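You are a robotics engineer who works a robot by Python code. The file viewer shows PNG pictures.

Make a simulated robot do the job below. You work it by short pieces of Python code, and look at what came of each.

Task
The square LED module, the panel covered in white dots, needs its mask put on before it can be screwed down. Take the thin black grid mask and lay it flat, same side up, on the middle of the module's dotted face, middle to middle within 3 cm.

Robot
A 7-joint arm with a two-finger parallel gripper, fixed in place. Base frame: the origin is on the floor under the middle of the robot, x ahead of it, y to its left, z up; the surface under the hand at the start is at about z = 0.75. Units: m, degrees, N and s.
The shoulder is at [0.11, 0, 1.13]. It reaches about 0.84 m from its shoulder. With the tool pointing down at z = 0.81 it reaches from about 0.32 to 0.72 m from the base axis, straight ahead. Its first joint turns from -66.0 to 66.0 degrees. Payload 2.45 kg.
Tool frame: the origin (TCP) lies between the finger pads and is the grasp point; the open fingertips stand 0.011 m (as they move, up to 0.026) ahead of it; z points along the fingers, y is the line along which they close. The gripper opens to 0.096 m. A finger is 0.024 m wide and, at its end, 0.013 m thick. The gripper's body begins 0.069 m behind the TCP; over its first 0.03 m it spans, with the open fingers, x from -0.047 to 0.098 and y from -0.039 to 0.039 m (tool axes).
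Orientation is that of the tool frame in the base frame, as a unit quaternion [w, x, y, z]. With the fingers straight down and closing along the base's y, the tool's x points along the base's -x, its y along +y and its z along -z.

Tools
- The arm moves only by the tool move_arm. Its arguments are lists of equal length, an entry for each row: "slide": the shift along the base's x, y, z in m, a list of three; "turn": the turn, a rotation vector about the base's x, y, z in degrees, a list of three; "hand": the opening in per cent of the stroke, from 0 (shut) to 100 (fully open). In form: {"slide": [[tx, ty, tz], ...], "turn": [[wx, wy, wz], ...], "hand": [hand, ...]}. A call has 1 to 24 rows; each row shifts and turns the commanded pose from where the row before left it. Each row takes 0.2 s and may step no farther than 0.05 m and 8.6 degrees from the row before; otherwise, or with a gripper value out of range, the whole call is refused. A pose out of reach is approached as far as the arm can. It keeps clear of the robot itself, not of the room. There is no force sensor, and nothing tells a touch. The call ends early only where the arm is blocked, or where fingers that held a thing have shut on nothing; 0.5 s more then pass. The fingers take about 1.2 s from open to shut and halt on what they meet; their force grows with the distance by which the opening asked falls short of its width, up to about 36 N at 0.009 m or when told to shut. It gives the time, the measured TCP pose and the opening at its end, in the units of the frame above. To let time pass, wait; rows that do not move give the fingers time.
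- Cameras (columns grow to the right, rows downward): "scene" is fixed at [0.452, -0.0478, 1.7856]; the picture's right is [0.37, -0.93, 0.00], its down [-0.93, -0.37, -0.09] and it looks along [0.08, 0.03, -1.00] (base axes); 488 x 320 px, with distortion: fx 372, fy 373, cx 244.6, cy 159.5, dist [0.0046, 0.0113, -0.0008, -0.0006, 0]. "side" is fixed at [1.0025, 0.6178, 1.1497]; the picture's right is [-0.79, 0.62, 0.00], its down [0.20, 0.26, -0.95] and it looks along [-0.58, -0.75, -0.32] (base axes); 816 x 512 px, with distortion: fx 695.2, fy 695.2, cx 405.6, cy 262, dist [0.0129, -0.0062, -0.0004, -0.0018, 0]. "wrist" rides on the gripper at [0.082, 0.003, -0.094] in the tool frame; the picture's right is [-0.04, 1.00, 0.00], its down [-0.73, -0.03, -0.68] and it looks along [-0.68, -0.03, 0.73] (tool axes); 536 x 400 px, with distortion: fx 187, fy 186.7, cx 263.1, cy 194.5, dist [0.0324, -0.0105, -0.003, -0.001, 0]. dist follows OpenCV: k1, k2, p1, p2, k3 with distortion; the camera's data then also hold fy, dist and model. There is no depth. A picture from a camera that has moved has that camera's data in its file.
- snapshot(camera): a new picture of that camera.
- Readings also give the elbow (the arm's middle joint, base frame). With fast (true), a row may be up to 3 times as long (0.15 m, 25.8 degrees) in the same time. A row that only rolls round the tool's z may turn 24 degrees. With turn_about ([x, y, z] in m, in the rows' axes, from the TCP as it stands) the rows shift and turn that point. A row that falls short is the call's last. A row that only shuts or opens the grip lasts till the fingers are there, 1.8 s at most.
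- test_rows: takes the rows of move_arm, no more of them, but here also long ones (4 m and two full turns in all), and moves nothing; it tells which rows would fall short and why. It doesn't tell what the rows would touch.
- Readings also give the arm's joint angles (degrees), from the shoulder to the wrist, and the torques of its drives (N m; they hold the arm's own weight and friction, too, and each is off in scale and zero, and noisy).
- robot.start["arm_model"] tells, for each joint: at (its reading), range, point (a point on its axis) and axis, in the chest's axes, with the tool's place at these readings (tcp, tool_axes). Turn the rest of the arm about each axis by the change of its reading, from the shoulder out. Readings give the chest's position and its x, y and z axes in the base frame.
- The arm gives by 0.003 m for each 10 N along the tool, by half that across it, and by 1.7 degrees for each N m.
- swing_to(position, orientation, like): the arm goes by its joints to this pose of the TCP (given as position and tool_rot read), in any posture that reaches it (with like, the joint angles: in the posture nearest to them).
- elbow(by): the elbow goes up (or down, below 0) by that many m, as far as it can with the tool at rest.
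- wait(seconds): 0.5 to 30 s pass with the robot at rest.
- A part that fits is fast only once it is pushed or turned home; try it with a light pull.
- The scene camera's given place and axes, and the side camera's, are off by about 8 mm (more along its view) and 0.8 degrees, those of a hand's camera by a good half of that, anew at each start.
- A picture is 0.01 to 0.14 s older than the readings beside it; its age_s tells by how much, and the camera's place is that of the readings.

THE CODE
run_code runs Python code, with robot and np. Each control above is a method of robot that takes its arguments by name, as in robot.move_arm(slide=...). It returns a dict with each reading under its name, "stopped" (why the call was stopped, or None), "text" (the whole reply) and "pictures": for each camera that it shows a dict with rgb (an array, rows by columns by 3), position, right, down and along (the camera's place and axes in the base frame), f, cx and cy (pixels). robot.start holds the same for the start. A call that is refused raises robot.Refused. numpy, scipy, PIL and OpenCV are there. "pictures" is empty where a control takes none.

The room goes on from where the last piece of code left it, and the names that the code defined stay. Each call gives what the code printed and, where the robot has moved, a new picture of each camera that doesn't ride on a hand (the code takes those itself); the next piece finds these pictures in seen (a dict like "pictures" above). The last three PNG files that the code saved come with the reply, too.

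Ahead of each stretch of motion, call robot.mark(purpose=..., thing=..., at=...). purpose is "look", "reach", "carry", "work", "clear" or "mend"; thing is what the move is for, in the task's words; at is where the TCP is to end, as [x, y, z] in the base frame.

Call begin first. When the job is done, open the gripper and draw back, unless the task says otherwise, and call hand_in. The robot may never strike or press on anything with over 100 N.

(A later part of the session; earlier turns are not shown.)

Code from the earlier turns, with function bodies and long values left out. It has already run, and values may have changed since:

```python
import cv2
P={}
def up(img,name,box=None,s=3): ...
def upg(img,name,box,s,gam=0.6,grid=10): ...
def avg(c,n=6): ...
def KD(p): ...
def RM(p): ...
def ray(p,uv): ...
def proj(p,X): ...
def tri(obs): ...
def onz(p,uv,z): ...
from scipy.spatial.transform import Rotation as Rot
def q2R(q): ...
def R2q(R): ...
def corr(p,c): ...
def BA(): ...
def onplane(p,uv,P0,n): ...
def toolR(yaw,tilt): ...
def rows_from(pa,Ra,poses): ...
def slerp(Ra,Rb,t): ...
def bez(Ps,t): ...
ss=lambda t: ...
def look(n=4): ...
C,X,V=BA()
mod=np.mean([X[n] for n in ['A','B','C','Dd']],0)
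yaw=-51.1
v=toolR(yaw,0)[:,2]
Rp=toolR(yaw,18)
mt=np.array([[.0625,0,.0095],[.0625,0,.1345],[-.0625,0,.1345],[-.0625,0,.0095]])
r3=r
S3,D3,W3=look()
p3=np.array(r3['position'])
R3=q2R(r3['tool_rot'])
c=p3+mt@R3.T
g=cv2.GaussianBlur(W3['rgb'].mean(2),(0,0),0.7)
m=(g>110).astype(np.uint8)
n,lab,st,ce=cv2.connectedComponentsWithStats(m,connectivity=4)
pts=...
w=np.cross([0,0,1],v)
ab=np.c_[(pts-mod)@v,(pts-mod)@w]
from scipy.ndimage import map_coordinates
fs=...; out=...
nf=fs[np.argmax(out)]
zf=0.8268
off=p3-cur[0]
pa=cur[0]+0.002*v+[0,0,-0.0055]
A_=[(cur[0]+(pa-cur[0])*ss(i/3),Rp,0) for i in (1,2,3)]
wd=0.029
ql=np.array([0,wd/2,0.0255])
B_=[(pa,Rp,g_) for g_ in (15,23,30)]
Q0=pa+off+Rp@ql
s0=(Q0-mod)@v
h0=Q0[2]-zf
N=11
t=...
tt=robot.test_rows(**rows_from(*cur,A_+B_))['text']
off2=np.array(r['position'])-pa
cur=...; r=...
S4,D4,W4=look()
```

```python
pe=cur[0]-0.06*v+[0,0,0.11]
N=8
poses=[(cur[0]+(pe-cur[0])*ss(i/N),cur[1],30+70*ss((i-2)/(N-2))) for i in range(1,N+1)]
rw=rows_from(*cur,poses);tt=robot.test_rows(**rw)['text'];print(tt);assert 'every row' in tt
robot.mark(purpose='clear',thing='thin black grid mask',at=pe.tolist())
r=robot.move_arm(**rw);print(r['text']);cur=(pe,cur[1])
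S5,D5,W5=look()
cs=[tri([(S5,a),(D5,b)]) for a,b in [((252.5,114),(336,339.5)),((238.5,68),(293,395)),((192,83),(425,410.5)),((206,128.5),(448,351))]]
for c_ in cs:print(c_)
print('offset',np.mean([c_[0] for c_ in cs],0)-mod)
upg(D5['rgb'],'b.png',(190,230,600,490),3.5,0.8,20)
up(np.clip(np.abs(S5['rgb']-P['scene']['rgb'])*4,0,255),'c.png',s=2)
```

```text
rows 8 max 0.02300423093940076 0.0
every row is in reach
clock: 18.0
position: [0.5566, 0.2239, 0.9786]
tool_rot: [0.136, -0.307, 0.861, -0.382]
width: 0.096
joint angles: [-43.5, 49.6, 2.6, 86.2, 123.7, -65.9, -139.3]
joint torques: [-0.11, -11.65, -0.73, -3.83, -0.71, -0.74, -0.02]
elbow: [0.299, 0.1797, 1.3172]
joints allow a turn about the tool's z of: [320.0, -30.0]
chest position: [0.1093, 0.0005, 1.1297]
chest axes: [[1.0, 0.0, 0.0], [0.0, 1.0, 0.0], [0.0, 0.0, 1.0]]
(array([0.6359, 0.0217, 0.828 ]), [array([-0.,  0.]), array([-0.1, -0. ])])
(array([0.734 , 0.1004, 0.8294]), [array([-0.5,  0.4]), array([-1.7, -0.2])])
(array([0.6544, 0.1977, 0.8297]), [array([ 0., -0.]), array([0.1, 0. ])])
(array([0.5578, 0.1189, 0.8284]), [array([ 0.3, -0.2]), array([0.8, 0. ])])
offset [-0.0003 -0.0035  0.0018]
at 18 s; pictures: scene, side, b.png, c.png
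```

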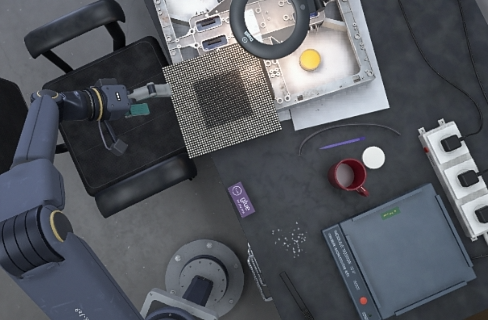

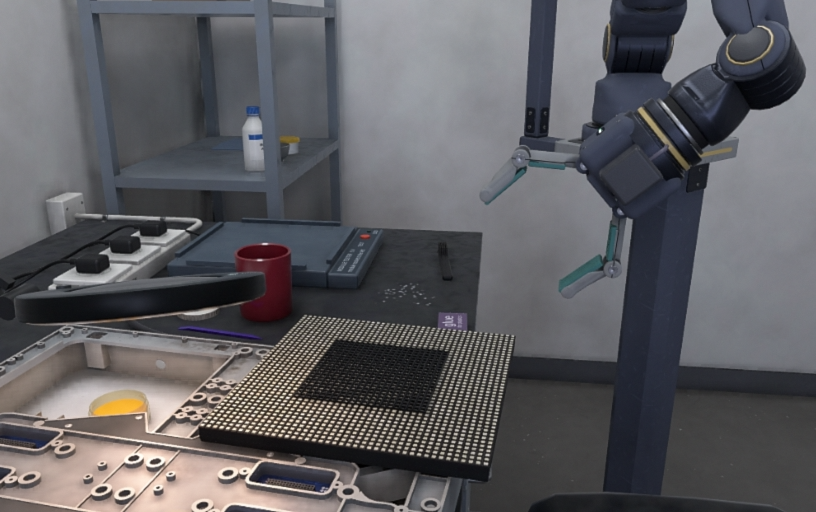

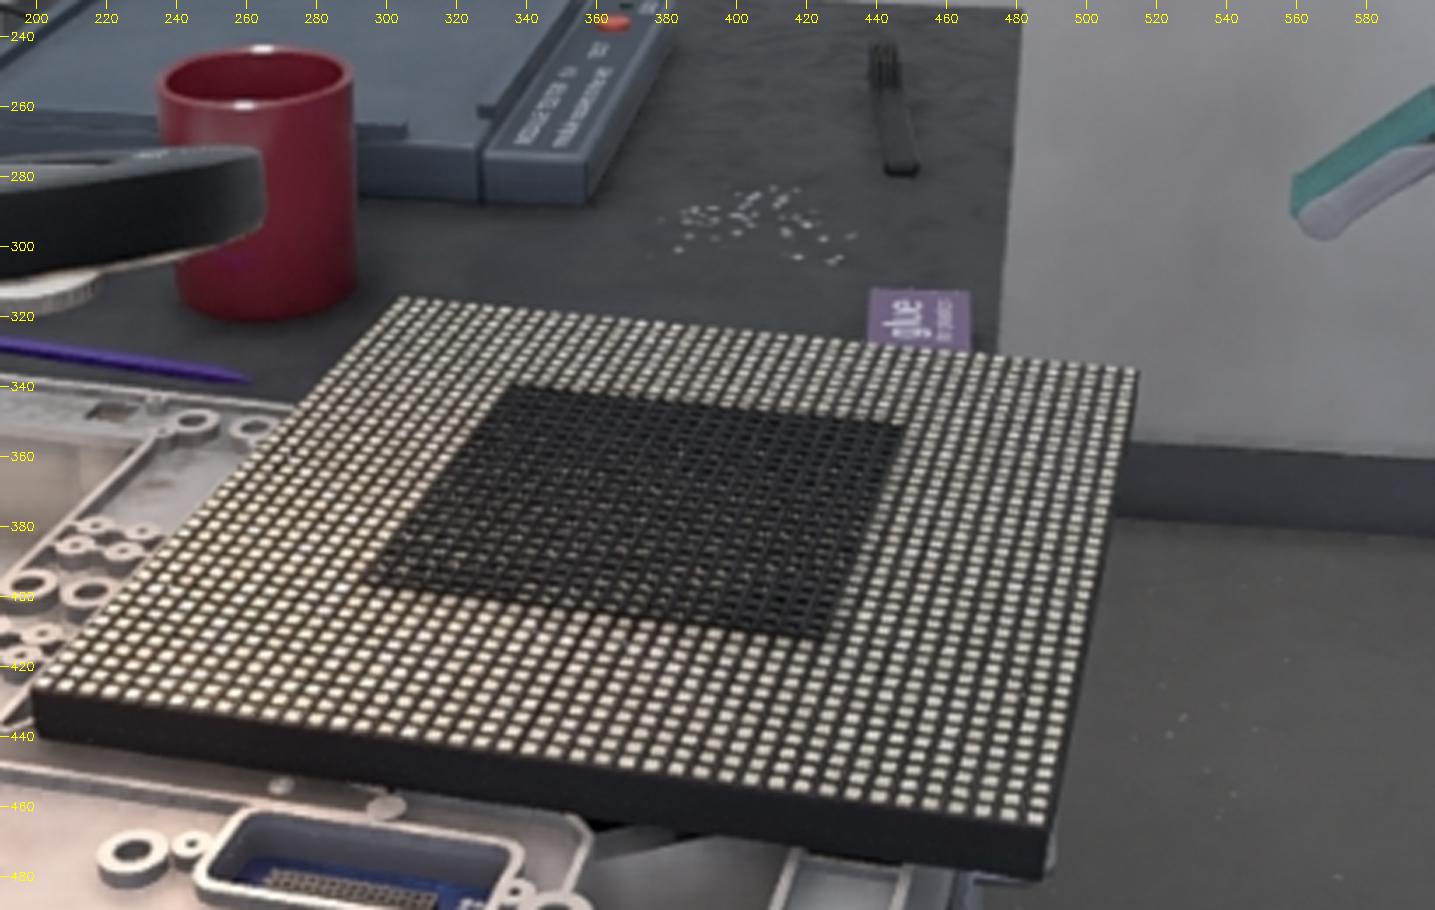

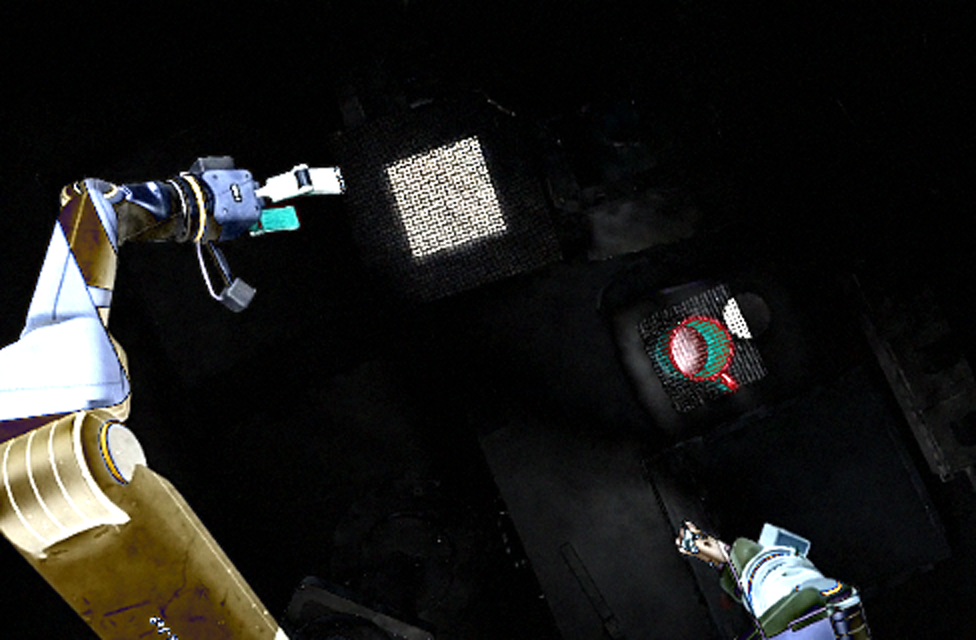

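Request:
hand_in()

```text
Handed in.
```

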